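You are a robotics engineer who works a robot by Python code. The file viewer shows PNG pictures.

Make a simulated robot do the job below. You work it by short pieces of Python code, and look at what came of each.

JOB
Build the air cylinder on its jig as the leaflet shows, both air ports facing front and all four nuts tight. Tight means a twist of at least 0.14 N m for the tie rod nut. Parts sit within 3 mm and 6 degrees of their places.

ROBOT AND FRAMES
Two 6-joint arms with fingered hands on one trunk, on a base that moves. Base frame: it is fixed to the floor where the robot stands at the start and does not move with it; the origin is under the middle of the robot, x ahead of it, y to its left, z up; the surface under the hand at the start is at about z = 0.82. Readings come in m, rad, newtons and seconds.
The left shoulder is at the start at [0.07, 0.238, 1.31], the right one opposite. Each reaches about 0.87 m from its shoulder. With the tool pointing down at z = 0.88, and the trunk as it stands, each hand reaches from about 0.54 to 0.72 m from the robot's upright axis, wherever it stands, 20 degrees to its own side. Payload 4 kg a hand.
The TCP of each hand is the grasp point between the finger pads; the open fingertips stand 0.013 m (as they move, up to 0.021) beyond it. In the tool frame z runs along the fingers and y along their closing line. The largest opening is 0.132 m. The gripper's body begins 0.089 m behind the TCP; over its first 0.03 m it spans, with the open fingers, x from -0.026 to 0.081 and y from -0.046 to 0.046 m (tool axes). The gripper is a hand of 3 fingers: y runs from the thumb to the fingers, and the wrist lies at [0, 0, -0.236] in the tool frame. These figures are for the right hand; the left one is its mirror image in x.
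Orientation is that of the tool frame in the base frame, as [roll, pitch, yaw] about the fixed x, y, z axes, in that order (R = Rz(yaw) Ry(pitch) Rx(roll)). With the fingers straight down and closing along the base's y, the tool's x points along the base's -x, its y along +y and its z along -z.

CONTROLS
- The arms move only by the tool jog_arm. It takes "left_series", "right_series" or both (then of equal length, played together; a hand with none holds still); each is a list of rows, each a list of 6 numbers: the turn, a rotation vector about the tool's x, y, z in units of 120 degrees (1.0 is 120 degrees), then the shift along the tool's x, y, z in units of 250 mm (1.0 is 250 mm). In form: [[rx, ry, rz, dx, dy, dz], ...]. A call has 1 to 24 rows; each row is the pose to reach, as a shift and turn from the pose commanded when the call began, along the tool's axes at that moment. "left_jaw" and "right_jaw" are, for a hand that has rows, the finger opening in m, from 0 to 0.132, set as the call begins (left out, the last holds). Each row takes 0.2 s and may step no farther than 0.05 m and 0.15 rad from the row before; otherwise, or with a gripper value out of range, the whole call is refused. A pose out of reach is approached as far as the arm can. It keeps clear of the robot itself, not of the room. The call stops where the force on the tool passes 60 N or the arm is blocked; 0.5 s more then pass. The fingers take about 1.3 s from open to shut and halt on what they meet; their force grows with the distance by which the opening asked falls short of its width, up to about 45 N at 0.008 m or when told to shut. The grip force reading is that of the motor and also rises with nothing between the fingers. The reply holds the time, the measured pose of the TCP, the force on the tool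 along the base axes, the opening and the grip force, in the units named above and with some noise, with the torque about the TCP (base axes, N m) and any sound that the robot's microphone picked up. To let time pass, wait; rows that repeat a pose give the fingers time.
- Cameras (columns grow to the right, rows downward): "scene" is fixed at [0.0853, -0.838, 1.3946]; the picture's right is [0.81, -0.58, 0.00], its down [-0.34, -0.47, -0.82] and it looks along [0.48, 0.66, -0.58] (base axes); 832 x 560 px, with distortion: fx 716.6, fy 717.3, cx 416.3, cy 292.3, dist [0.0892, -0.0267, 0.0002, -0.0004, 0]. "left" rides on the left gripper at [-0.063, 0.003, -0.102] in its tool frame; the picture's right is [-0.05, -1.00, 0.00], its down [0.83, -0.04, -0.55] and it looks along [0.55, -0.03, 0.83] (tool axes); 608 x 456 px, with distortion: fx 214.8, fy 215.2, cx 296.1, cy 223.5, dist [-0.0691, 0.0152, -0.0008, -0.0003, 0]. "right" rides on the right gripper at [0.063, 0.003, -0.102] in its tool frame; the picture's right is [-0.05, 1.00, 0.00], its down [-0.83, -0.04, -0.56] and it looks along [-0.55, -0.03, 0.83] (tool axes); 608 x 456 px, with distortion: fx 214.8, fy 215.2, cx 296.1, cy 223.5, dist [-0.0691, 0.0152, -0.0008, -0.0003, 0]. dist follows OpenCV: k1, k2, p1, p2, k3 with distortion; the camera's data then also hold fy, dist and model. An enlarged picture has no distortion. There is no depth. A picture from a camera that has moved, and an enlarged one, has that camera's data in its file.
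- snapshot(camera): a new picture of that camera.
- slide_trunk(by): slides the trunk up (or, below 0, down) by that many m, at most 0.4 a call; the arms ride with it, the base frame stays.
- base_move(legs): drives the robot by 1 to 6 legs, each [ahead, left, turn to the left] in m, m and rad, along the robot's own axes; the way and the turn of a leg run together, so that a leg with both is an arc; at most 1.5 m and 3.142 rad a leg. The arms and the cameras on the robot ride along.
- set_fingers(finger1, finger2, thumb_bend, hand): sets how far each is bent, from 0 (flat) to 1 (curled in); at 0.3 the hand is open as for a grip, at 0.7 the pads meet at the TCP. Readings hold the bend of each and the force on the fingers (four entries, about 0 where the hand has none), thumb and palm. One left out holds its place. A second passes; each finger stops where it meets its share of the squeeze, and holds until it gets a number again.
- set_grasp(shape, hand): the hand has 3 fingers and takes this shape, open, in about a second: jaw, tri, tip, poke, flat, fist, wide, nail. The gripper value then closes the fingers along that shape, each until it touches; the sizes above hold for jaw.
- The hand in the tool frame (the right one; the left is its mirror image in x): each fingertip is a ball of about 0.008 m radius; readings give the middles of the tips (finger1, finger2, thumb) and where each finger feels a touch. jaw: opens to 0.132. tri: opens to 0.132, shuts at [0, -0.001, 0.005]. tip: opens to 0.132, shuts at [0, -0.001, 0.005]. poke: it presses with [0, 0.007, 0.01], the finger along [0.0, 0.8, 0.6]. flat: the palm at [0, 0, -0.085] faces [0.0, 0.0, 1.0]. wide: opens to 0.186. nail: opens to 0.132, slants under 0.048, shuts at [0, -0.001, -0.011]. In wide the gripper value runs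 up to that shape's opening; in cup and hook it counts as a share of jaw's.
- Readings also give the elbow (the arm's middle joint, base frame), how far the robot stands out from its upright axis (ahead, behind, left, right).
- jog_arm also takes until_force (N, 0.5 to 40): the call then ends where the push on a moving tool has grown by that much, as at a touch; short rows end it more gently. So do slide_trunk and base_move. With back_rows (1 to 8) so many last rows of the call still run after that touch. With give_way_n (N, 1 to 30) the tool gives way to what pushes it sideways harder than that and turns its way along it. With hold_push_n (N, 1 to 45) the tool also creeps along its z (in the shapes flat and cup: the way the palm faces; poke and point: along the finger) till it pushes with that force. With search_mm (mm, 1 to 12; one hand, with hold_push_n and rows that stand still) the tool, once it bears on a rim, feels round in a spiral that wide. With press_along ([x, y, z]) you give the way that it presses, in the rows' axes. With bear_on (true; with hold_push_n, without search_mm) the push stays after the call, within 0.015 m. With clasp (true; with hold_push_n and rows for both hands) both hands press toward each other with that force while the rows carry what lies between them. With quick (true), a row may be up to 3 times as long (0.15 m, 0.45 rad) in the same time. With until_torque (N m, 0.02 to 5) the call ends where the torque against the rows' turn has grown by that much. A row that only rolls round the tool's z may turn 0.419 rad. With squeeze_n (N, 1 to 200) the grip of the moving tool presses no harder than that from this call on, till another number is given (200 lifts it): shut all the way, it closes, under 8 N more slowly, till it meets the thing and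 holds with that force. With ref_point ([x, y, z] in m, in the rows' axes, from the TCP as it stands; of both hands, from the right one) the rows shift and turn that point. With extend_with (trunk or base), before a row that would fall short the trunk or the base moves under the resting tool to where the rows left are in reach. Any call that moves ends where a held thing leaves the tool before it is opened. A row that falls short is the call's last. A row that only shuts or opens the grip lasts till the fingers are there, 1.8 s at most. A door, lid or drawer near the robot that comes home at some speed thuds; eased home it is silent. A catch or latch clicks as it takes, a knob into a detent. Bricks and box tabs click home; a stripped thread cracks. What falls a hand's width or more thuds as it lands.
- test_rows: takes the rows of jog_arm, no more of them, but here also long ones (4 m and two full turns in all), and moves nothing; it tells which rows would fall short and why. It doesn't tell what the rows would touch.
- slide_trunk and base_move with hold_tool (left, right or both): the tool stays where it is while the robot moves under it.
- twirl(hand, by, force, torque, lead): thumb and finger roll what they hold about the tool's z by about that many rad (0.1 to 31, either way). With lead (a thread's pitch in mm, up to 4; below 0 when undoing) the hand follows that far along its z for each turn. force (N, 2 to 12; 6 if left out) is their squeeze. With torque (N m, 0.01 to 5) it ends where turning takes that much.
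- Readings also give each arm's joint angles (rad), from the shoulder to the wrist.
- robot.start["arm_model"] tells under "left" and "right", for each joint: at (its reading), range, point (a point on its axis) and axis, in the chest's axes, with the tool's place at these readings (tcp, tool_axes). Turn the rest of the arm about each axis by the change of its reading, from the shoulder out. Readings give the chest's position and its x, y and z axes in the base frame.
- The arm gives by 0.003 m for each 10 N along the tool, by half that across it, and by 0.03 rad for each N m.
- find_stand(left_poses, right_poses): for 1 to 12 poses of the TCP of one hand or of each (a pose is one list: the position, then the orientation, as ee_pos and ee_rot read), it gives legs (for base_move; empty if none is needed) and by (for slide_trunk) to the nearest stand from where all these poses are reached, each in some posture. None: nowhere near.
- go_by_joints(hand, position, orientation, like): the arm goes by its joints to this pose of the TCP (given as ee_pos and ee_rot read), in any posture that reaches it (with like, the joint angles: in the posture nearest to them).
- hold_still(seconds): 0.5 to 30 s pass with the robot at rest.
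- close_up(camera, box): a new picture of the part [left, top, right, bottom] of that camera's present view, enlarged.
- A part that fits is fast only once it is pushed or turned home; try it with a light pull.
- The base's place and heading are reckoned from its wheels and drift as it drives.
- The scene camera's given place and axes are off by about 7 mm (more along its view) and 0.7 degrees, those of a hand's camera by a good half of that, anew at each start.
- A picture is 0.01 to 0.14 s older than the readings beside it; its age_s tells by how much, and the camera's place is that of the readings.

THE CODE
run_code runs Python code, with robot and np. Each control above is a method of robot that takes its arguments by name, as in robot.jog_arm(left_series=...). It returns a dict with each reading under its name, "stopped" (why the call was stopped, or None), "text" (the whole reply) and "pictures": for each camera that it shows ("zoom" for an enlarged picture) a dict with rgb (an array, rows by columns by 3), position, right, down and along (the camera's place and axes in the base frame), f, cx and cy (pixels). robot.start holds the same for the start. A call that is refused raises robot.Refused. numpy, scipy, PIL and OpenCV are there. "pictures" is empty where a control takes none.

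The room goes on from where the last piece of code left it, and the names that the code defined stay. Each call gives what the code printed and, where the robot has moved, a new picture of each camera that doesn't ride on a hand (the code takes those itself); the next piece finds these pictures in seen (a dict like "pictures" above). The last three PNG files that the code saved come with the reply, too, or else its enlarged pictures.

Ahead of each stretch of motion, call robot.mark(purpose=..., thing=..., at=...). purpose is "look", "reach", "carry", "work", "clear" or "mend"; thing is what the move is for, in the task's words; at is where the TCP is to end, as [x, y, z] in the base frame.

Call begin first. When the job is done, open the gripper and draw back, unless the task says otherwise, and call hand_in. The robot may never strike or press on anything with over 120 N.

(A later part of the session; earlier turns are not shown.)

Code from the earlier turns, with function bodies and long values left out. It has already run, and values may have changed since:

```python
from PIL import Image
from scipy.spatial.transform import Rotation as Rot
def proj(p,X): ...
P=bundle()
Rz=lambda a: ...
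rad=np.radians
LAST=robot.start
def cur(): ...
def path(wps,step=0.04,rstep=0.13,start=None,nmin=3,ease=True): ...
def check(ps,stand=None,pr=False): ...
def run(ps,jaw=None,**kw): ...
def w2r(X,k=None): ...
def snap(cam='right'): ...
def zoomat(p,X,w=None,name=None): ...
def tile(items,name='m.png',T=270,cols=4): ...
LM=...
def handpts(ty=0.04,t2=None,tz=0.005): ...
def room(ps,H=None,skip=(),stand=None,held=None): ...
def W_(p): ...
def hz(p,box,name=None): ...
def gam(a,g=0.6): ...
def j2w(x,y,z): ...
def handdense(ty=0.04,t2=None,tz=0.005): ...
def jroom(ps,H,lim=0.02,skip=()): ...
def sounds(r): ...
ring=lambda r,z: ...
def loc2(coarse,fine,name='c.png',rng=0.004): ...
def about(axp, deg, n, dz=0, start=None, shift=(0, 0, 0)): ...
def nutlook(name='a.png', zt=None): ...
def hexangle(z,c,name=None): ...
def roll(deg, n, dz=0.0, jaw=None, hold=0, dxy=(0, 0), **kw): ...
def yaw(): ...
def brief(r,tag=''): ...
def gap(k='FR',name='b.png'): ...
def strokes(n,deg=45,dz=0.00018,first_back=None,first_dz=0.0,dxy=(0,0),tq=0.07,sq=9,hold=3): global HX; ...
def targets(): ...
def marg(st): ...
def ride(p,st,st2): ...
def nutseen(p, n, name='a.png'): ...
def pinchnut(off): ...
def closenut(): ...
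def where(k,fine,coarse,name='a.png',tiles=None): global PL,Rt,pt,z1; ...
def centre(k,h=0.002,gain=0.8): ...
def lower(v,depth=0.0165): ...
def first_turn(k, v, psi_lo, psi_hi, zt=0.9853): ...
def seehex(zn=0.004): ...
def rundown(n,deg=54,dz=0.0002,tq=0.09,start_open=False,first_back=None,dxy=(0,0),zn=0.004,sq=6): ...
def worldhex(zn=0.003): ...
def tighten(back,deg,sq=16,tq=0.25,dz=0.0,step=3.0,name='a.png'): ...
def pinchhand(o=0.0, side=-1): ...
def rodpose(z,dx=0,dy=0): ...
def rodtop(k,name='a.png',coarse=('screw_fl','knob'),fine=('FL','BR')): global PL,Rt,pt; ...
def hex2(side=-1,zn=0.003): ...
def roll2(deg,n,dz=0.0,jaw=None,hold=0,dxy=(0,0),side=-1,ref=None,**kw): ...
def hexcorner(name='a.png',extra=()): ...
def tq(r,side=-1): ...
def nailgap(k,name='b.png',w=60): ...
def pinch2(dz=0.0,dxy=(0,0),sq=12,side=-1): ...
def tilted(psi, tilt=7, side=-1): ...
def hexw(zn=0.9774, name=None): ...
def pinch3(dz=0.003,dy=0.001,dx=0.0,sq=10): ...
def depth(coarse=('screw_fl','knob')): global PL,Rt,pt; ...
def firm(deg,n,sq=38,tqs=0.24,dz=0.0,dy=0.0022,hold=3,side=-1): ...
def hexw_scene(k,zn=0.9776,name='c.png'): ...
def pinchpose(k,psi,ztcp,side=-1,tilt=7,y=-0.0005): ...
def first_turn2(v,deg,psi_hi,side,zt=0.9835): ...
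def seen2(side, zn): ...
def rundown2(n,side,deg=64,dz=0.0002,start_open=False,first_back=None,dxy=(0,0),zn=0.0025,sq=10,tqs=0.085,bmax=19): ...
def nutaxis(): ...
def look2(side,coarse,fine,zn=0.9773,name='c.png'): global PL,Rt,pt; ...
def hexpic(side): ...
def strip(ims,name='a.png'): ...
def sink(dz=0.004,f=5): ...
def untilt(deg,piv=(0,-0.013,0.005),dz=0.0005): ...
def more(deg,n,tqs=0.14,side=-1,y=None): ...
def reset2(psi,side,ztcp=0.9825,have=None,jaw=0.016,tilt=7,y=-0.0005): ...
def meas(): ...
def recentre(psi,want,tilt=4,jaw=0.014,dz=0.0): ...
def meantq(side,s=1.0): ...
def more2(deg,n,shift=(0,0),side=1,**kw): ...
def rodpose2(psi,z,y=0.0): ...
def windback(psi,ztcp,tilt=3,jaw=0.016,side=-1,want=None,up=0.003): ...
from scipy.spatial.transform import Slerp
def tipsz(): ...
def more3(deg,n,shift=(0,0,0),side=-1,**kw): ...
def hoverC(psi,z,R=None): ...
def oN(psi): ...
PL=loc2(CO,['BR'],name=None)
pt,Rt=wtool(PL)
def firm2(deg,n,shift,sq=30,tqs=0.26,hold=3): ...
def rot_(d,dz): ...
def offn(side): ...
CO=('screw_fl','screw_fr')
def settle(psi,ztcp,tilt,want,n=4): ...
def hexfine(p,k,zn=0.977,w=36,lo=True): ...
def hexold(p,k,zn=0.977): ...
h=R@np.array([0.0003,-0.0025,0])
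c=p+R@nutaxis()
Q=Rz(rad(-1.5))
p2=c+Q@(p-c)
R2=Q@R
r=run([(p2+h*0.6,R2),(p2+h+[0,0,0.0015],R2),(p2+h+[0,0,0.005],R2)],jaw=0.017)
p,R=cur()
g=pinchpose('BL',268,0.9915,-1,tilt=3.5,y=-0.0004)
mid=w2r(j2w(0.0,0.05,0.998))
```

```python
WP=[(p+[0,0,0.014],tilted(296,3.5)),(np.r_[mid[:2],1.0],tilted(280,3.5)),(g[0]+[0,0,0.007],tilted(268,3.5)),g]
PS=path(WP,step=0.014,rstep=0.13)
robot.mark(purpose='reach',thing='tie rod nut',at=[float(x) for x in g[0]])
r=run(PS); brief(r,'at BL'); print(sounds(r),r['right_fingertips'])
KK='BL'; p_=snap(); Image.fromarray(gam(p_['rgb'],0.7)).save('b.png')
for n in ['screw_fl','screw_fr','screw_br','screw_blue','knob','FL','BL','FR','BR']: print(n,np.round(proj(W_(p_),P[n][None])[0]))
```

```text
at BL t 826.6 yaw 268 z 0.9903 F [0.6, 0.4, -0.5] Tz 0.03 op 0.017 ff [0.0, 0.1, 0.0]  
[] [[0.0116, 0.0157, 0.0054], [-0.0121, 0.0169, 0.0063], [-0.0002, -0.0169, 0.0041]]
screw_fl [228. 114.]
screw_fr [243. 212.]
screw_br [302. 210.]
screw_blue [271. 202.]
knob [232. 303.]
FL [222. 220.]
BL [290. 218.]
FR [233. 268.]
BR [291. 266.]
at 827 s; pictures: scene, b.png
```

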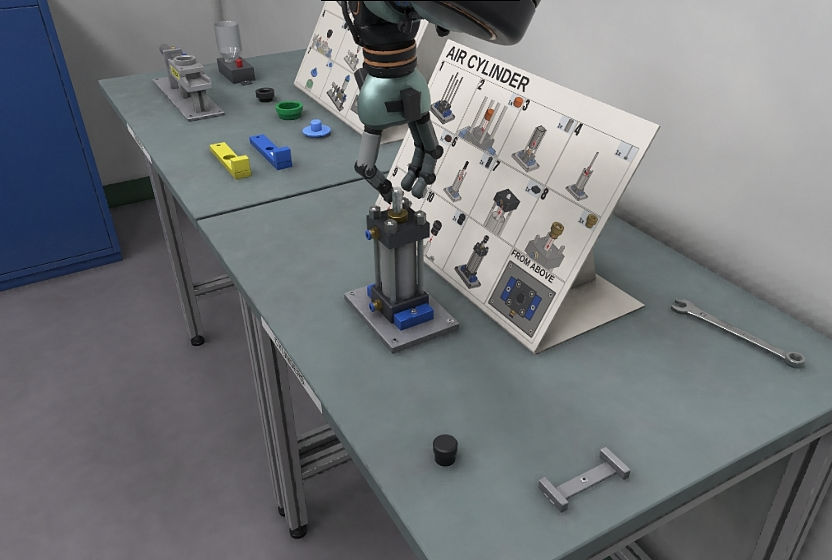

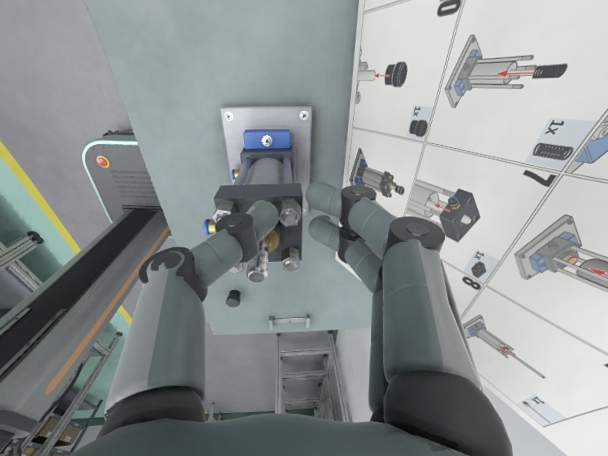

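```python
P['screw_bl']=P['screw_fl']+P['screw_br']-P['screw_fr']; LM['screw_bl']=LM['screw_br']
CO=('screw_fl','screw_bl')
ax,w,b=look2(-1,CO,['BL','BR'],zn=0.977); offn(-1); tipsz()
ps_=snap('scene'); items=[]
for k in ('FR','BR','FL'):
    a,it=hexfine(ps_,k); items.append(it); print(k,a)
tile(items,'a.png',T=400,cols=3)
```

```text
view [ 1.2  0.3  0.3  0.  -1.5 -1.4] {'screw_fl': 0.3, 'screw_bl': 1.3, 'BL': 0.4, 'BR': 0.1}
axis [-7.8 -2.1  4.9] tcp z 0.9899 w 2.0 b 3
off along -1.4 across -2.4
tips z [0.9854, 0.9846, 0.9848]
FR 21.5
BR 27.5
FL 43.0
at 827 s; pictures: c.png, a.png
```

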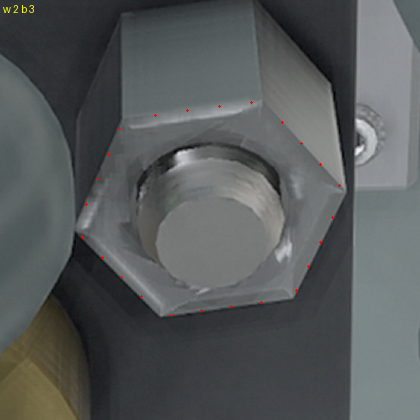

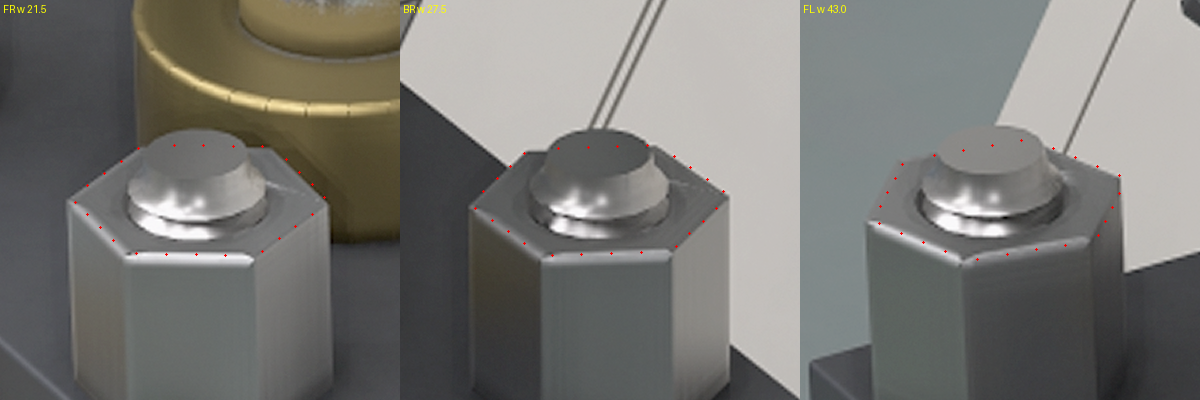

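```python
r=settle(268,0.9816,3.5,(-0.006,-0.0003))
ax,w,b=look2(-1,CO,['BL','BR'],zn=0.977); al,ac=offn(-1); tipsz()
if 0.9801<pt[2]<0.9817 and abs(ac)<0.0007 and r['right_finger forces'][4]<0.3:
    robot.mark(purpose='work',thing='tie rod nut',at=[float(x) for x in cur()[0]])
    p,R=cur(); r=run([(p,R)]*3,jaw=0.002,squeeze_n=4); brief(r,'close'); print(sounds(r),r['right_fingertips'])
    ax,w,b=look2(-1,CO,['BL','BR'],zn=0.977); offn(-1); tipsz()
```

```text
down t 827.8 yaw 267 z 0.9841 F [-0.6, 0.7, 0.5] Tz 0.03 op 0.017 ff [0.0, 0.0, 0.0]  
    [] [[0.0116, 0.0157, 0.0054], [-0.0121, 0.0169, 0.0063], [-0.0002, -0.0169, 0.0041]]
view [ 1.2  0.3  0.6  0.2 -0.9 -1. ] {'screw_fl': 0.5, 'screw_bl': 0.7, 'BL': 0.3, 'BR': 0.4}
axis [-5.7 -0.1  5. ] tcp z 0.9824 w 2.0 b 3
off along -0.2 across 0.2
tips z [0.978, 0.9774, 0.9772]
at 828 s; pictures: scene, c.png
```

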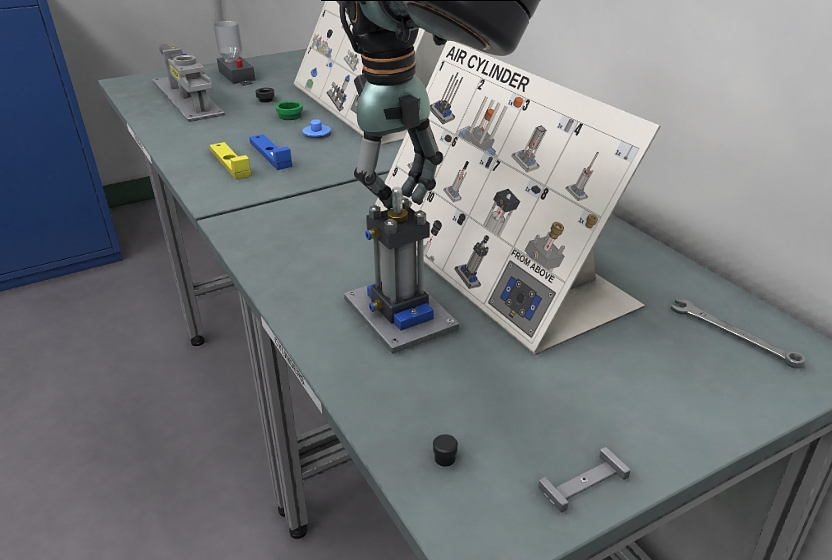

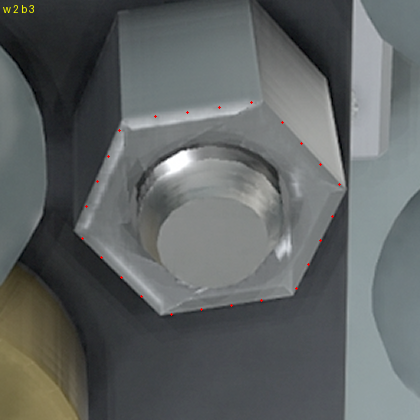

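```python
robot.mark(purpose='work',thing='tie rod nut',at=[float(x) for x in cur()[0]+[0,0,-0.002]])
p,R=cur(); h=R@np.array([0.0003,0,0]); h[2]=-0.0019; r=run([(p+h,R)]*2); brief(r,'down')
ax,w,b=look2(-1,CO,['BL','BR'],zn=0.977); al,ac=offn(-1); tipsz()
if 0.9799<pt[2]<0.9818 and abs(ac)<0.0008 and r['right_finger forces'][4]<0.3 and r['right_force'][2]<2:
    p,R=cur(); r=run([(p,R)]*3,jaw=0.002,squeeze_n=4); brief(r,'close'); print(sounds(r),r['right_fingertips'])
    ax,w,b=look2(-1,CO,['BL','BR'],zn=0.977); offn(-1); tipsz()
```

```text
down t 828.2 yaw 267 z 0.9805 F [-0.5, -0.2, 0.6] Tz -0.05 op 0.017 ff [0.0, 0.0, 0.0]  
view [ 0.7  0.3 -0.   0.9 -1.7 -0.2] {'screw_fl': 0.2, 'screw_bl': 0.7, 'BL': 0.3, 'BR': 0.2}
axis [-6.3 -0.4  5. ] tcp z 0.9808 w 2.0 b 3
off along -0.3 across -0.4
tips z [0.9764, 0.9758, 0.9756]
close t 829.7 yaw 267 z 0.9805 F [-0.2, -0.3, 0.8] Tz -0.01 op 0.0064 ff [0.1, 1.2, 2.0]  
['right_touch: [-, [-0.0095, 0.0065, 0.0042], [-0.0025, -0.0058, 0.0055]]'] [[0.0118, 0.0063, 0.0045], [-0.0127, 0.0123, 0.0052], [0.0007, -0.0128, 0.0044]]
view [ 0.7  0.3 -0.   0.9 -1.7 -0.1] {'screw_fl': 0.2, 'screw_bl': 0.5, 'BL': 0.4, 'BR': 0.2}
axis [-6.3 -0.1  5. ] tcp z 0.9809 w 2.0 b 3
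off along 0.3 across -0.2
tips z [0.9767, 0.9766, 0.9756]
at 830 s; pictures: scene, c.png
```

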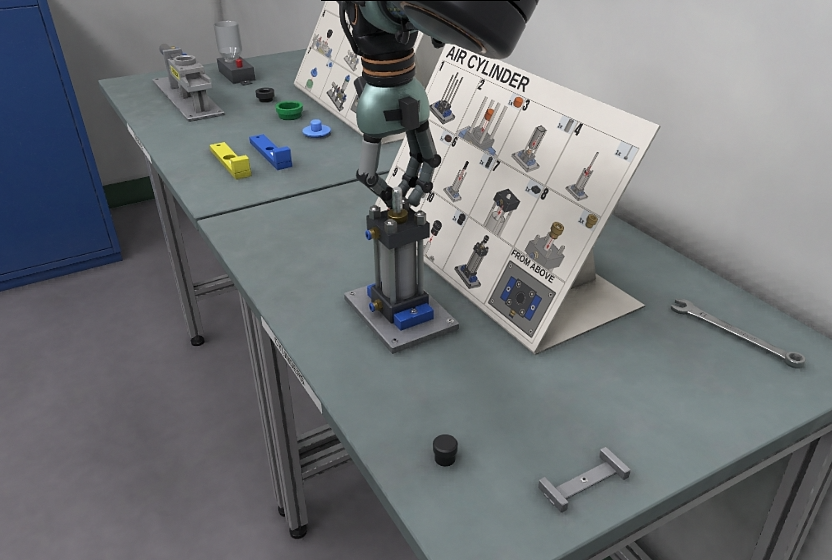

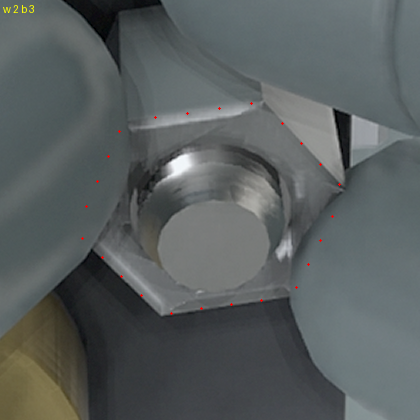

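```python
r=more3(1.5,2,shift=(0,0,0.0018))
depth(CO)
r=firm2(10,3,(0.0,0.0012,float(np.clip(0.0005+pt[2]-0.9800,0.0002,0.0012))),sq=30,tqs=0.28)
ax,w,b=look2(-1,CO,['BL','BR'],zn=0.977); offn(-1); tipsz()
```

```text
turn t 830.4 yaw 266 z 0.9797 F [-0.3, -0.7, -0.2] Tz -0.01 op 0.0053 ff [0.1, 0.4, 0.7]  
    ['right_touch: [-, [-0.0091, 0.0059, 0.0037], [-0.0022, -0.0059, 0.0043]]'] [[0.0118, 0.0052, 0.0042], [-0.0119, 0.0111, 0.004], [-0.0001, -0.0109, 0.0034]] tq -0.008 F tool [-0.7 -0.3  0.2]
view [ 0.6  0.5  0.   0.6 -1.  -0.3] {'screw_fl': 0.3, 'screw_bl': 0.9}
axis [-6.2 -0.4  5. ] tcp 0.9791 tips z [0.9752, 0.9759, 0.9749]
turn t 831.9 yaw 256 z 0.9805 F [-2.5, 3.1, 1.6] Tz 0.04 op 0.0018 ff [0.0, 13.2, 27.4]  
    ['right_touch: [-, [-0.0109, 0.006, 0.0048], [-0.0005, -0.0049, 0.0058]]'] [[0.0122, -0.0024, 0.0008], [-0.0124, 0.009, 0.0045], [-0.0003, -0.0062, 0.0005]] tq 0.058 F tool [ 2.4 -3.1 -1.8]
view [-0.   0.4  0.1  0.7 -1.1 -0.1] {'screw_fl': 0.4, 'screw_bl': 0.2, 'BL': 4.0, 'BR': 1.1}
axis [-8.2 -0.   5. ] tcp z 0.9799 w 23.0 b -24
off along 0.2 across -2.6
tips z [0.979, 0.9759, 0.9791]
at 832 s; pictures: scene, c.png
```

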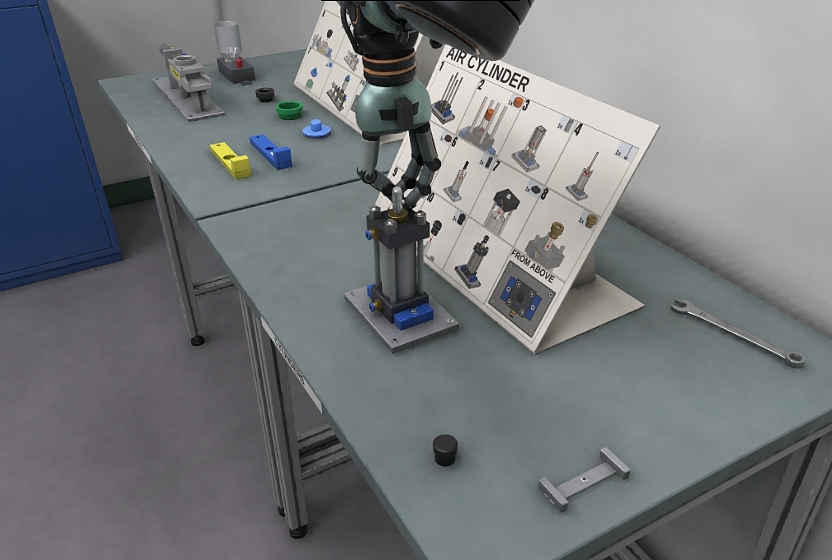

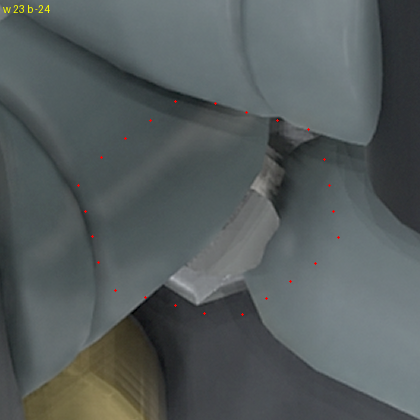

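```python
robot.mark(purpose='mend',thing='tie rod nut',at=[float(x) for x in cur()[0]+[0,0,0.003]])
p,R=cur(); h=R@np.array([0.001,-0.0012,0]); h[2]=0
r=run([(p+h*0.6,R),(p+h+[0,0,0.001],R),(p+h+[0,0,0.003],R)],jaw=0.016,squeeze_n=5); brief(r,'open'); print(sounds(r),r['right_fingertips'])
ax,w,b=look2(-1,CO,['BL','BR'],zn=0.977); offn(-1); tipsz()
psi=w+28.7-3.5+240 if w<30 else w+28.7-3.5+180
if psi<276:
    r=windback(psi,0.9806,tilt=4,up=0.0,jaw=None,want=[-0.0059,-0.0003,0.005])
    ax,w,b=look2(-1,CO,['BL','BR'],zn=0.977); offn(-1); tipsz()
```

```text
open t 833.8 yaw 256 z 0.9813 F [-0.2, -0.4, 0.1] Tz 0.01 op 0.0165 ff [0.1, 0.0, 0.1]  
[] [[0.012, 0.0149, 0.0051], [-0.0118, 0.0148, 0.005], [0.0, -0.0173, 0.0038]]
view [ 0.3  0.5  0.2  1.1 -0.9 -2.9] {'screw_fl': 0.9, 'screw_bl': 0.8, 'BL': 1.2, 'BR': 2.0}
axis [-8.5  0.1  5. ] tcp z 0.9830 w 3.0 b 16
off along 2.2 across -1.9
tips z [0.9788, 0.979, 0.978]
back t 834.8 yaw 268 z 0.9799 F [0.1, 0.8, 0.5] Tz 0.01 op 0.0166 ff [0.0, 0.0, 0.0]  
    [] [[0.012, 0.0149, 0.0051], [-0.0118, 0.0148, 0.005], [0.0, -0.0173, 0.0038]]
view [ 0.6  0.4  0.2  0.7  0.  -0.6] {'screw_fl': 0.3, 'screw_bl': 0.9, 'BL': 0.5, 'BR': 0.1}
axis [-5.3 -0.8  4.9] tcp z 0.9801 w 3.0 b 3
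off along 0.2 across 0.8
tips z [0.9762, 0.9762, 0.9751]
at 835 s; pictures: scene, c.png
```

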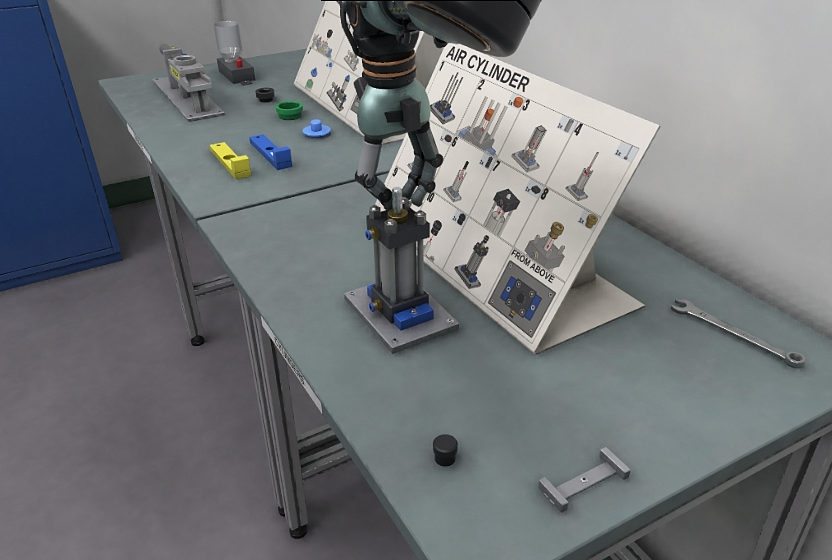

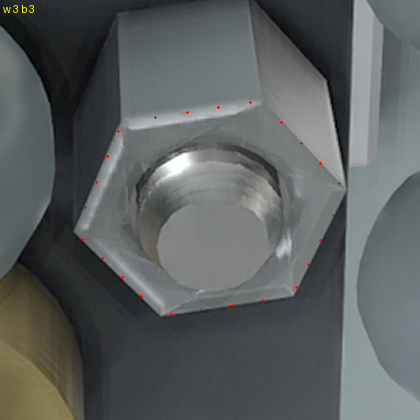

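```python
robot.mark(purpose='work',thing='tie rod nut',at=[float(x) for x in cur()[0]])
p,R=cur(); h=R@np.array([0.0005,0,0]); h[2]=0.0002
r=run([(p+h,R)]*3,jaw=0.002,squeeze_n=6); brief(r,'close'); print(sounds(r),r['right_fingertips'])
ax,w,b=look2(-1,CO,['BL','BR'],zn=0.977); offn(-1); tipsz()
```

```text
close t 836.3 yaw 268 z 0.9798 F [-1.4, -0.3, 0.8] Tz 0.01 op 0.0007 ff [0.0, 1.4, 3.1]  
['right_touch: [-, [-0.0106, 0.0036, 0.0052], [-0.0009, -0.0062, 0.0045]]'] [[0.0121, 0.004, 0.0031], [-0.013, 0.007, 0.0052], [-0.0003, -0.0098, 0.0043]]
view [ 0.6  0.7  0.5  0.5 -0.1 -0.6] {'screw_fl': 0.6, 'screw_bl': 1.1, 'BL': 0.6, 'BR': 0.2}
axis [-5.6 -1.1  4.9] tcp z 0.9795 w 8.0 b 8
off along 0.0 across 0.5
tips z [0.9767, 0.9749, 0.9746]
at 836 s; pictures: scene, c.png
```

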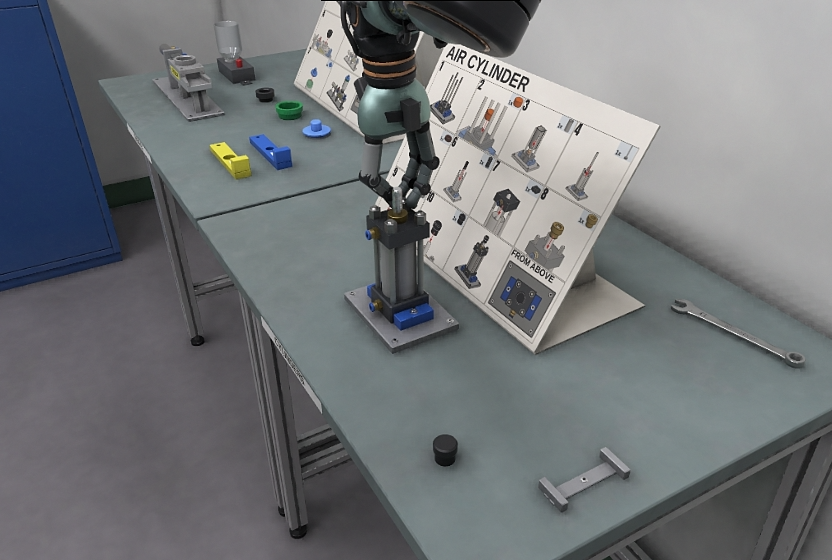

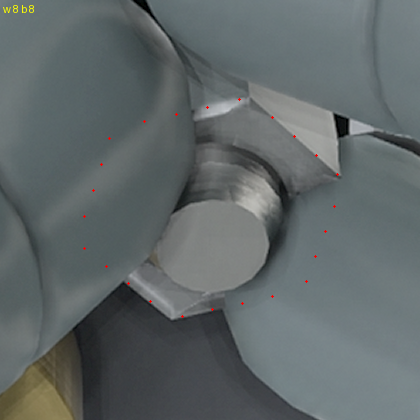

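```python
p,R=cur(); c=p+R@np.array([-0.012,0.008,0.005]); Q=Rot.from_rotvec(R[:,0]*rad(-3)).as_matrix(); g=(c+Q@(p-c)+[0,0,-0.0008],Q@R)
r=run([g,g]); brief(r,'lean'); print(sounds(r),r['right_fingertips'])
ax,w,b=look2(-1,CO,['BL','BR'],zn=0.977); al,ac=offn(-1); tipsz()
r=firm2(9,3,(float(np.clip(ac,-0.0005,0.0006)),0.0008,0.001),sq=30,tqs=0.28)
ax,w,b=look2(-1,CO,['BR'],zn=0.977); offn(-1); tipsz()
```

```text
lean t 836.9 yaw 268 z 0.9808 F [-2.3, 0.0, 12.0] Tz -0.09 op 0.0006 ff [0.1, 0.0, 0.0]  
[] [[0.0121, 0.004, 0.0031], [-0.0122, 0.0091, 0.0054], [-0.0003, -0.0093, 0.0037]]
view [ 1.3 -0.2 -0.2  0.2 -0.9 -1.3] {'screw_fl': 0.2, 'screw_bl': 0.8, 'BL': 0.5, 'BR': 0.2}
axis [-5.6 -0.1  5. ] tcp z 0.9800 w 9.0 b 9
off along -0.2 across 0.3
tips z [0.9774, 0.9758, 0.9752]
turn t 838.5 yaw 259 z 0.9804 F [-4.8, 4.4, 2.7] Tz 0.05 op 0.0 ff [0.1, 17.0, 28.1]  
    ['right_touch: [-, [-0.0109, 0.0088, 0.0054], [-0.0039, -0.0028, 0.0072]]'] [[0.012, -0.0133, -0.0051], [-0.0119, 0.01, 0.0061], [0.0005, -0.002, 0.0009]] tq 0.081 F tool [ 3.4 -5.2 -3.3]
view [ 0.8  0.5  0.3  0.6 -1.5 -0.5] {'screw_fl': 0.4, 'screw_bl': 0.7, 'BR': 0.3}
axis [-8.5  2.6  5.3] tcp z 0.9791 w 33.0 b -18
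off along 0.8 across -2.7
tips z [0.9826, 0.9741, 0.9779]
at 838 s; pictures: scene, c.png
```

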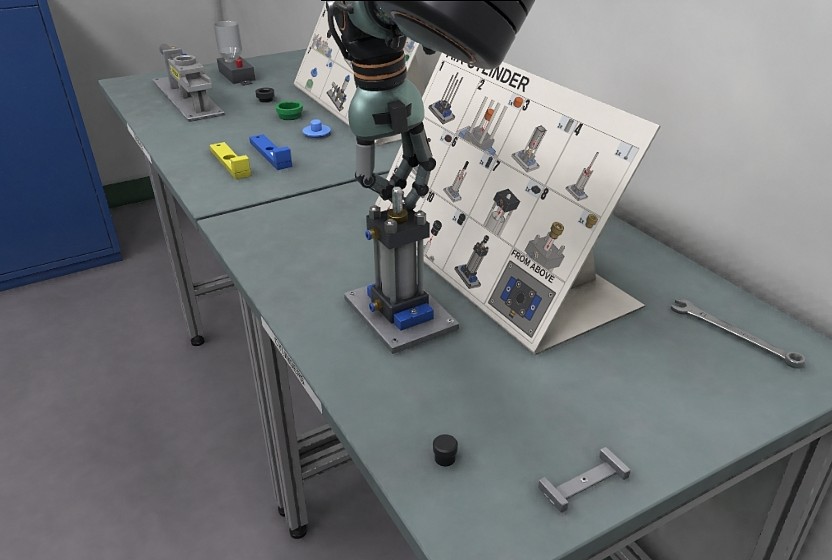

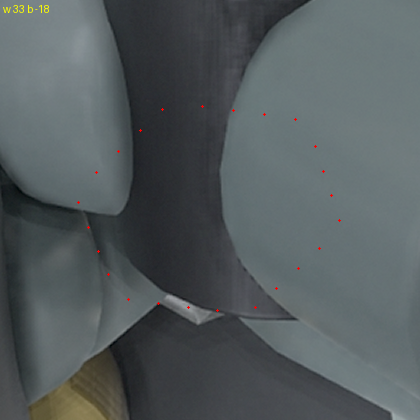

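```python
robot.mark(purpose='mend',thing='tie rod nut',at=[float(x) for x in cur()[0]+[0,0,0.004]])
p,R=cur(); h=R@np.array([0.001,-0.0015,0]); h[2]=0
r=run([(p+h*0.6+[0,0,0.0015],R),(p+h+[0,0,0.003],R),(p+h+[0,0,0.006],R)],jaw=0.016,squeeze_n=5); brief(r,'open'); print(sounds(r),r['right_fingertips'])
ax,w,b=look2(-1,CO,['BL','BR'],zn=0.977); offn(-1); tipsz()
ps_=snap('scene'); z=zoomat(ps_,P['BL']+[0,0,-0.006],40); Image.fromarray(gam(z['rgb'],0.6)).save('b.png')
```

```text
open t 839.5 yaw 259 z 0.9838 F [-6.8, 3.3, -2.8] Tz -0.03 op 0.0079 ff [0.1, 0.1, 0.1]  
[] [[0.0115, -0.0106, -0.0056], [-0.0129, 0.0164, 0.0051], [0.0002, -0.0027, -0.0016]]
view [ 0.2  0.5  0.1  0.7 -2.3 -0.1] {'screw_fl': 0.6, 'screw_bl': 0.5, 'BL': 8.4, 'BR': 0.7}
axis [-7.7  4.1  5.5] tcp z 0.9829 w 37.0 b -13
off along -1.4 across -2.9
tips z [0.9872, 0.9798, 0.9841]
at 844 s; pictures: scene, c.png, b.png
```

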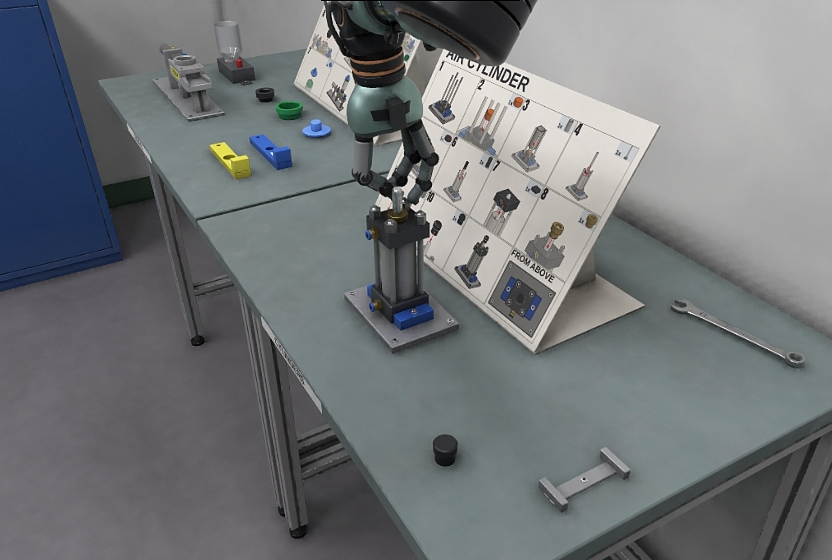

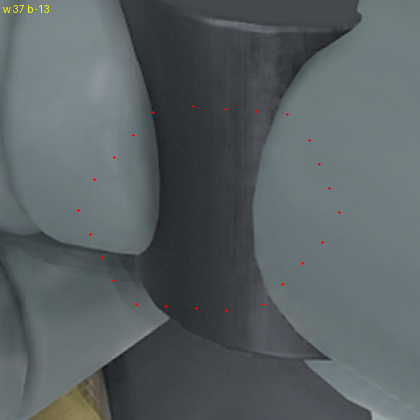

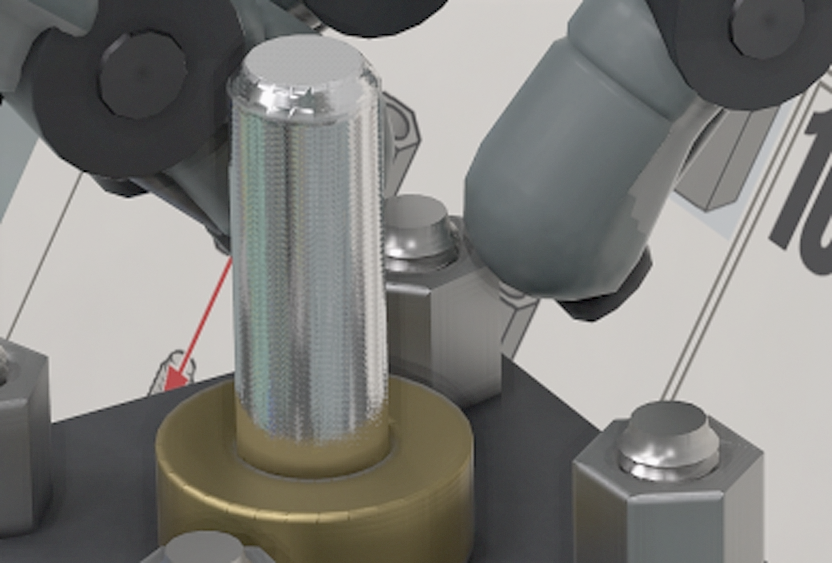

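```python
Image.fromarray(gam(hz(PL,(216,160,376,280))['rgb'],0.6)).resize((1064,798),Image.BICUBIC).save('a.png')
z=zoomat(ps_,P['BL']+[0,0,0.012],130); Image.fromarray(gam(z['rgb'],0.6)).save('b.png')
pl=snap('left'); print(LAST['text'][:1500])
```

```text
clock: 839.5
left_ee_pos: [-0.2235, 0.2375, 1.113]
left_ee_rot: [3.141, -0.005, -1.745]
left_force: [0.2, 0.0, 0.2]
left_ft_torque: [-0.01, -0.02, -0.01]
left_opening: 0.1319
left_grasp_force: 0.0
left_shape: jaw
left_bend: [0.3, 0.3, 0.3]
left_finger forces: [0.0, 0.0, 0.0, 0.0, 0.0, 0.0]
left_fingertips: [[-0.0124, 0.0735, 0.0052], [0.0119, 0.0737, 0.0053], [0.0, -0.0748, 0.0039]]
left_joint angles: [0.895, 0.002, 0.0, 0.901, 0.0, -1.796, 1.571]
left_elbow: [-0.278, -0.076, 1.3124]
right_ee_pos: [0.5327, -0.1755, 0.9838]
right_ee_rot: [3.025, 0.0, 1.374]
right_force: [-6.8, 3.3, -2.8]
right_ft_torque: [0.06, 0.03, -0.03]
right_opening: 0.0079
right_grasp_force: 0.1
right_shape: tip
right_bend: [0.8, 0.65, 0.73]
right_finger forces: [0.1, 0.1, 0.0, 0.0, 0.1, 0.0]
right_fingertips: [[0.0115, -0.0106, -0.0056], [-0.0129, 0.0164, 0.0051], [0.0002, -0.0027, -0.0016]]
right_joint angles: [-0.134, 0.948, 0.0, 1.461, -2.299, 1.361, -1.614]
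right_elbow: [0.3997, -0.4616, 1.2983]
right joints allow a turn about the tool's z of: [4.538, -1.396]
trunk travel left (down, up): [-0.934, 0.006]
robot x, y, heading: [-0.1026, -0.4484, 1.394]
stands out: [0.744, 0.271, 0.322, 0.631]
chest position: [-0.1014, -0.4457, 1.4866]
chest axes: [[0.1734, 0.9848, -0.0031], [-0.9849, 0.1734, -0.0002], [0.0004, 0.0031, 1.0]]
at 847 s; pictures: a.png, b.png
```

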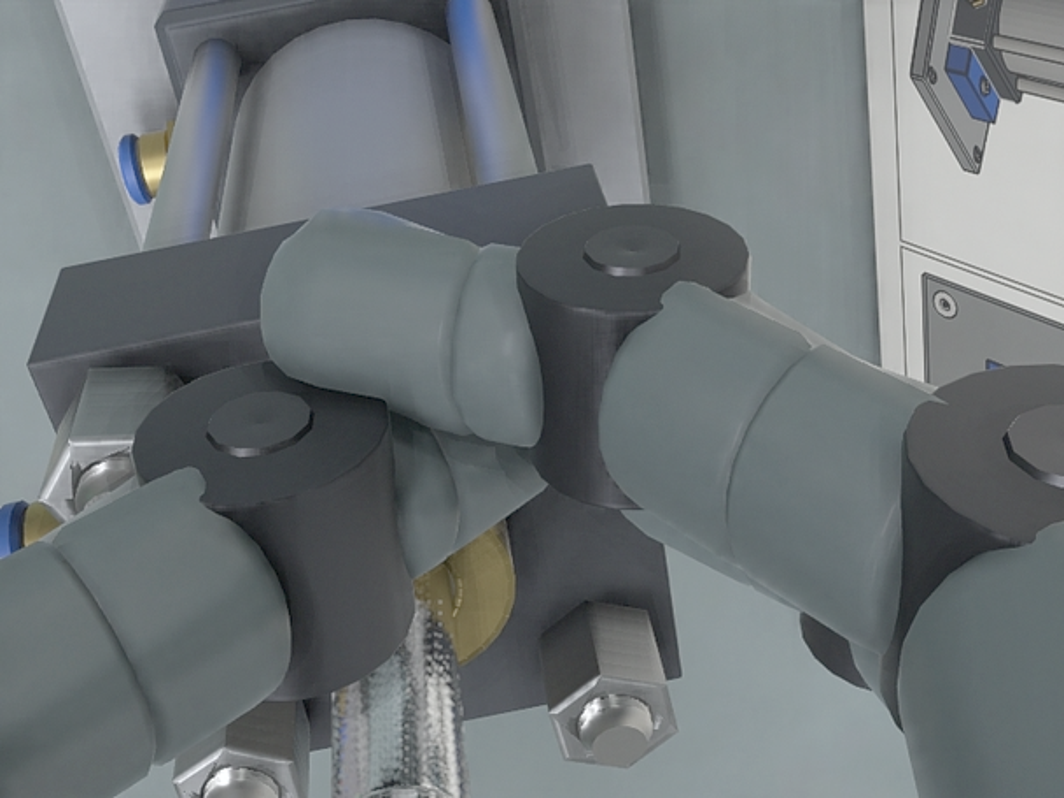

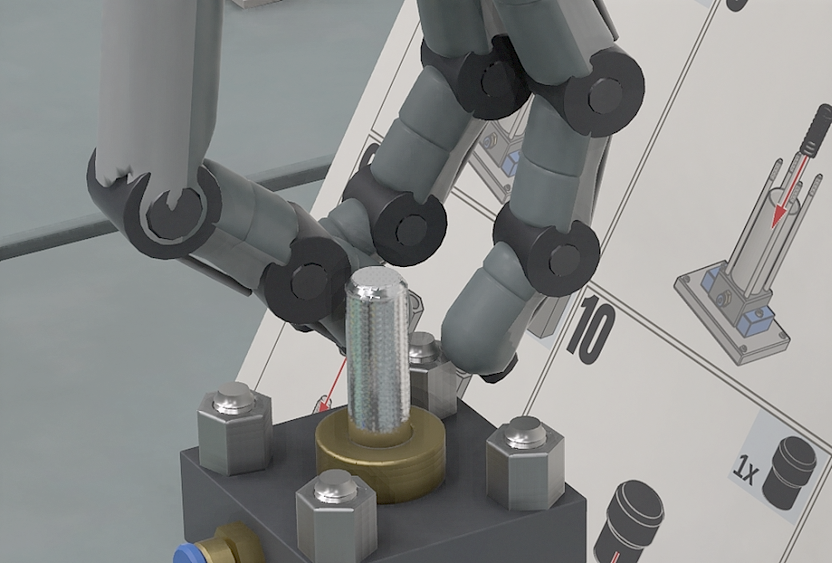

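```python
p,R=cur(); h=R@np.array([0.0005,-0.003,0]); h[2]=0
r=run([(p+h*0.7+[0,0,0.001],R),(p+h+[0,0,0.004],R),(p+h+[0,0,0.007],R),(p+h+[0,0,0.007],R)],jaw=0.022,squeeze_n=25); brief(r,'open'); print(sounds(r),r['right_fingertips'])
ax,w,b=look2(-1,CO,['BL','BR'],zn=0.977); offn(-1); tipsz()
```

```text
open t 850.3 yaw 259 z 0.9904 F [0.5, 0.4, -1.1] Tz 0.0 op 0.0227 ff [0.0, 0.0, 0.0]  
[] [[0.0115, 0.0187, 0.005], [-0.0123, 0.0182, 0.0049], [-0.0005, -0.0193, 0.0037]]
view [ 0.9  0.2 -0.1  1.4 -0.9 -0.7] {'screw_fl': 0.0, 'screw_bl': 1.0, 'BL': 0.2, 'BR': 0.2}
axis [-7.5  2.8  5.3] tcp z 0.9904 w 8.0 b 18
off along 3.6 across -0.4
tips z [0.9878, 0.9878, 0.9844]
at 850 s; pictures: scene, c.png
```

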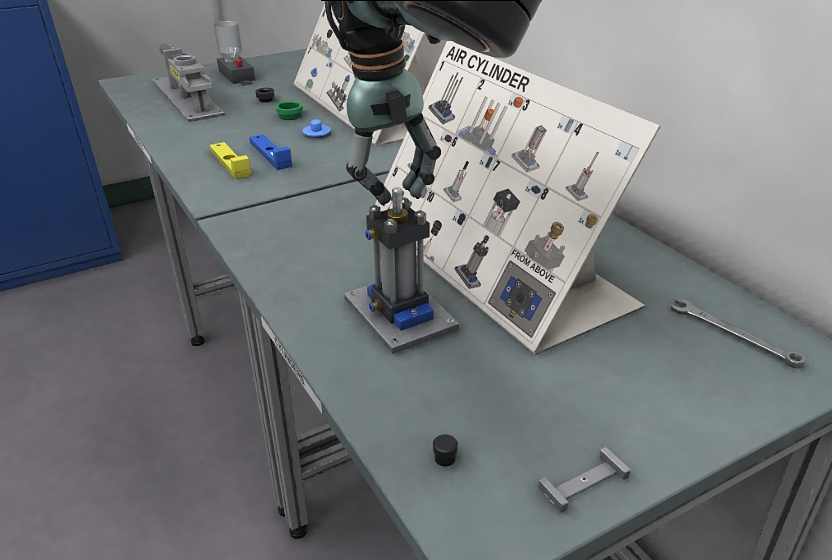

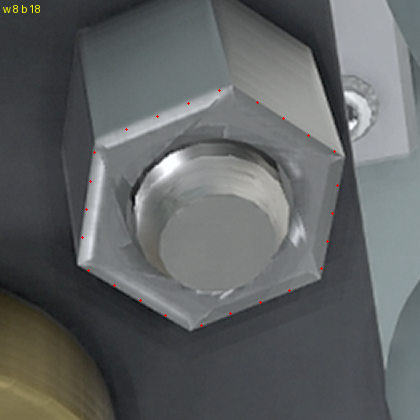

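```python
p,R=cur(); c=p+R@nutaxis(); Rg=tilted(272.5,3.2); g=c-Rg@np.array([-0.0059,-0.0002,0.005]); g[2]=p[2]+0.9815-pt[2]
robot.mark(purpose='reach',thing='tie rod nut',at=[float(x) for x in g])
r=run(path([(g+[0,0,0.006],Rg),(g,Rg)],step=0.004,rstep=0.12)+[(g,Rg)],jaw=0.016); brief(r,'down'); print(sounds(r),r['right_fingertips'])
ax,w,b=look2(-1,CO,['BL','BR'],zn=0.977); offn(-1); tipsz()
ps_=snap('scene'); z=zoomat(ps_,P['BL']+[0,0,-0.006],40); Image.fromarray(gam(z['rgb'],0.6)).save('b.png')
```

```text
down t 851.7 yaw 272 z 0.9805 F [-0.6, 0.5, -1.2] Tz -0.01 op 0.0151 ff [0.1, 0.1, 0.1]  
[] [[0.0124, 0.0159, 0.0048], [-0.0118, 0.0147, 0.0046], [0.0002, -0.0172, 0.0038]]
view [ 0.9  0.9  0.9  2.3 -0.9 -0.4] {'screw_fl': 0.7, 'screw_bl': 0.9, 'BL': 0.4, 'BR': 0.5}
axis [-6.7 -0.4  5. ] tcp z 0.9812 w 8.0 b 4
off along 1.1 across -0.4
tips z [0.9773, 0.9774, 0.9765]
at 852 s; pictures: scene, c.png, b.png
```

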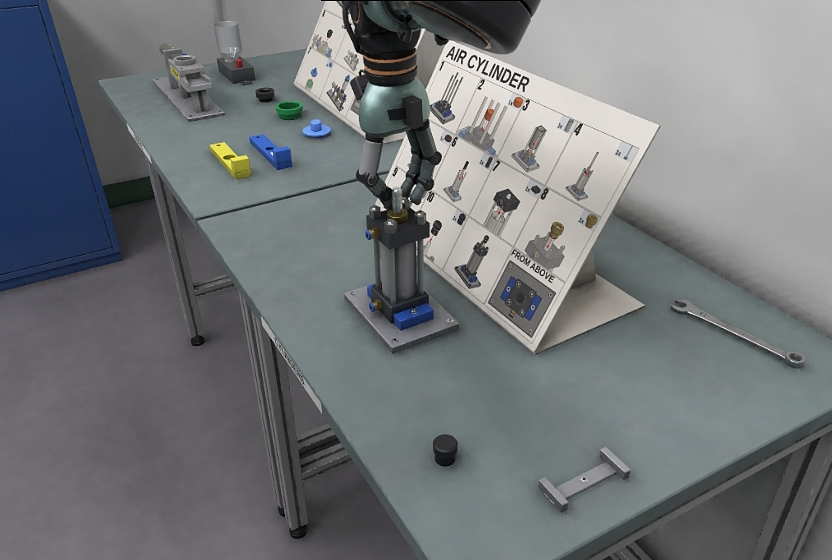

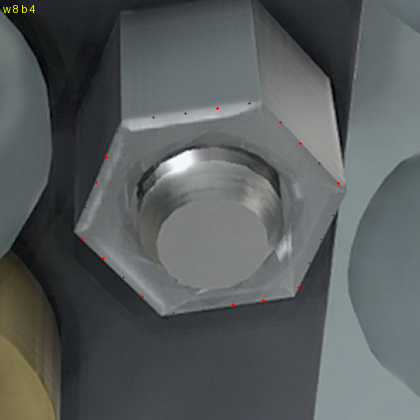

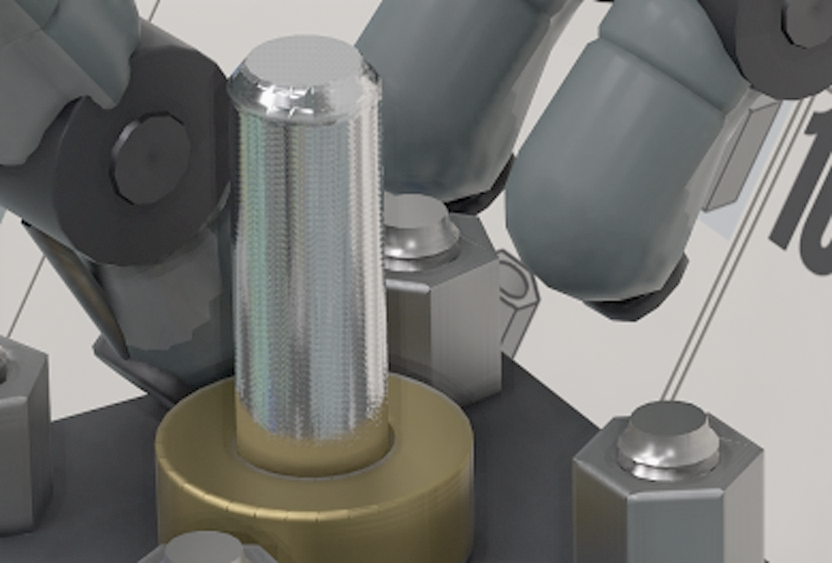

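```python
robot.mark(purpose='work',thing='tie rod nut',at=[float(x) for x in cur()[0]])
p,R=cur(); h=R@np.array([-0.0007,0,0]); h[2]=0
r=run([(p+h,R)]*3,jaw=0.002,squeeze_n=4); brief(r,'close'); print(sounds(r),r['right_fingertips'])
ax,w,b=look2(-1,CO,['BL','BR'],zn=0.977); offn(-1); tipsz()
```

```text
close t 853.0 yaw 272 z 0.9815 F [-1.5, 0.5, -0.2] Tz 0.02 op 0.004 ff [0.1, 3.0, 4.4]  
['right_touch: [-, [-0.009, 0.0061, 0.0048], [-0.0029, -0.0048, 0.005]]'] [[0.0119, 0.005, 0.0039], [-0.0116, 0.0115, 0.0058], [-0.0002, -0.0115, 0.0044]]
view [ 1.   0.1  0.1  0.  -0.8 -0.6] {'screw_fl': 0.3, 'screw_bl': 0.7, 'BL': 0.3, 'BR': 0.1}
axis [-6.4  0.2  5. ] tcp z 0.9808 w 7.0 b 3
off along 0.4 across -0.2
tips z [0.9772, 0.9756, 0.9757]
at 853 s; pictures: scene, c.png
```

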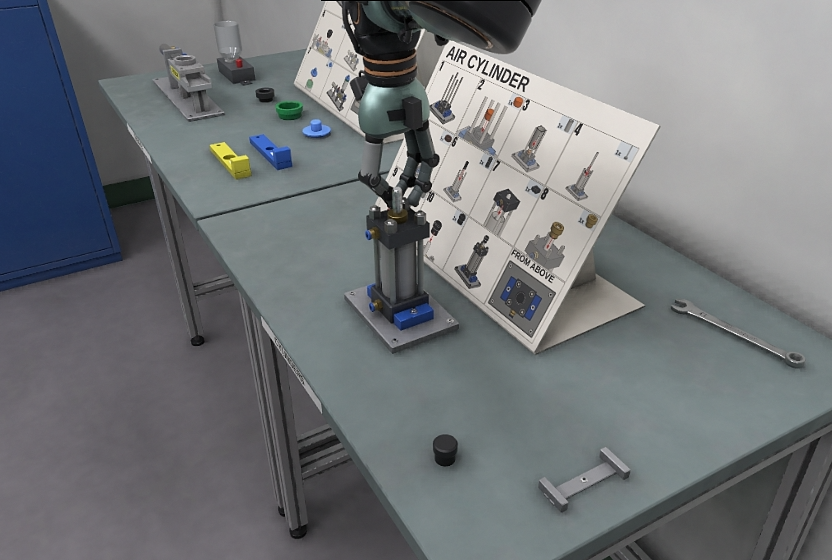

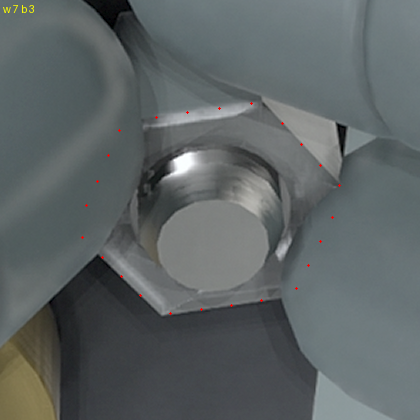

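```python
r=firm2(6,2,(-0.0002,0.0008,0.002),sq=21,tqs=0.28)
ax,w,b=look2(-1,CO,['BL','BR'],zn=0.977); offn(-1); tipsz()
```

```text
turn t 854.4 yaw 267 z 0.9799 F [-3.5, 1.5, 0.4] Tz 0.09 op 0.0011 ff [0.1, 13.1, 20.7]  
    ['right_touch: [-, [-0.0103, 0.0075, 0.0057], [-0.0016, -0.0031, 0.0039]]'] [[0.0119, -0.003, 0.0015], [-0.0116, 0.0115, 0.0058], [0.0002, -0.0086, 0.0045]] tq 0.111 F tool [ 1.3 -3.6 -0.6]
view [ 1.5  0.2  0.3  0.3 -1.  -1.4] {'screw_fl': 0.5, 'screw_bl': 0.7, 'BL': 0.6, 'BR': 0.2}
axis [-6.5  1.6  5.1] tcp z 0.9803 w 8.0 b 10
off along 0.4 across -0.4
tips z [0.9787, 0.9751, 0.9754]
at 854 s; pictures: scene, c.png
```

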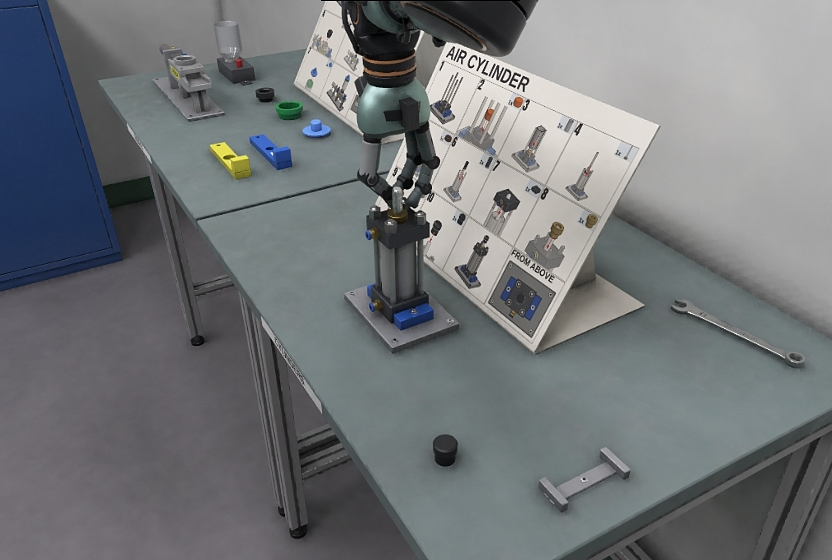

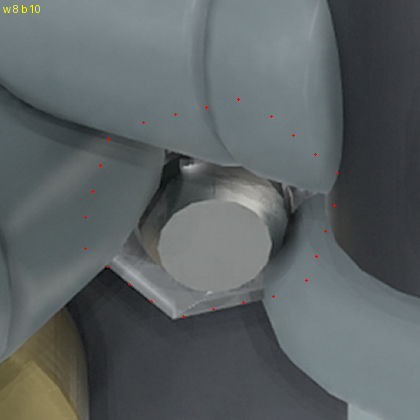

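```python
r=more3(7,4,shift=(-0.0002,0.0009,0.0014),squeeze_n=33,until_torque=0.2)
ax,w,b=look2(-1,CO,['BL','BR'],zn=0.977); offn(-1); tipsz()
```

```text
turn t 855.5 yaw 260 z 0.9811 F [-7.3, 1.1, 2.3] Tz 0.15 op 0.0011 ff [0.0, 19.2, 32.0]  
    ['right_touch: [-, [-0.0107, 0.007, 0.0048], [-0.0002, -0.0043, 0.0029]]'] [[0.0118, -0.0054, -0.0001], [-0.0116, 0.0115, 0.0058], [0.0002, -0.0086, 0.0045]] tq 0.199 F tool [-0.2 -7.3 -2.6]
view [ 1.   0.1 -0.4  0.9 -0.6 -1. ] {'screw_fl': 0.1, 'screw_bl': 1.0, 'BL': 0.4, 'BR': 0.4}
axis [-6.2  1.7  5.1] tcp z 0.9795 w 5.0 b 14
off along 0.4 across -0.1
tips z [0.9794, 0.9743, 0.9746]
at 855 s; pictures: scene, c.png
```

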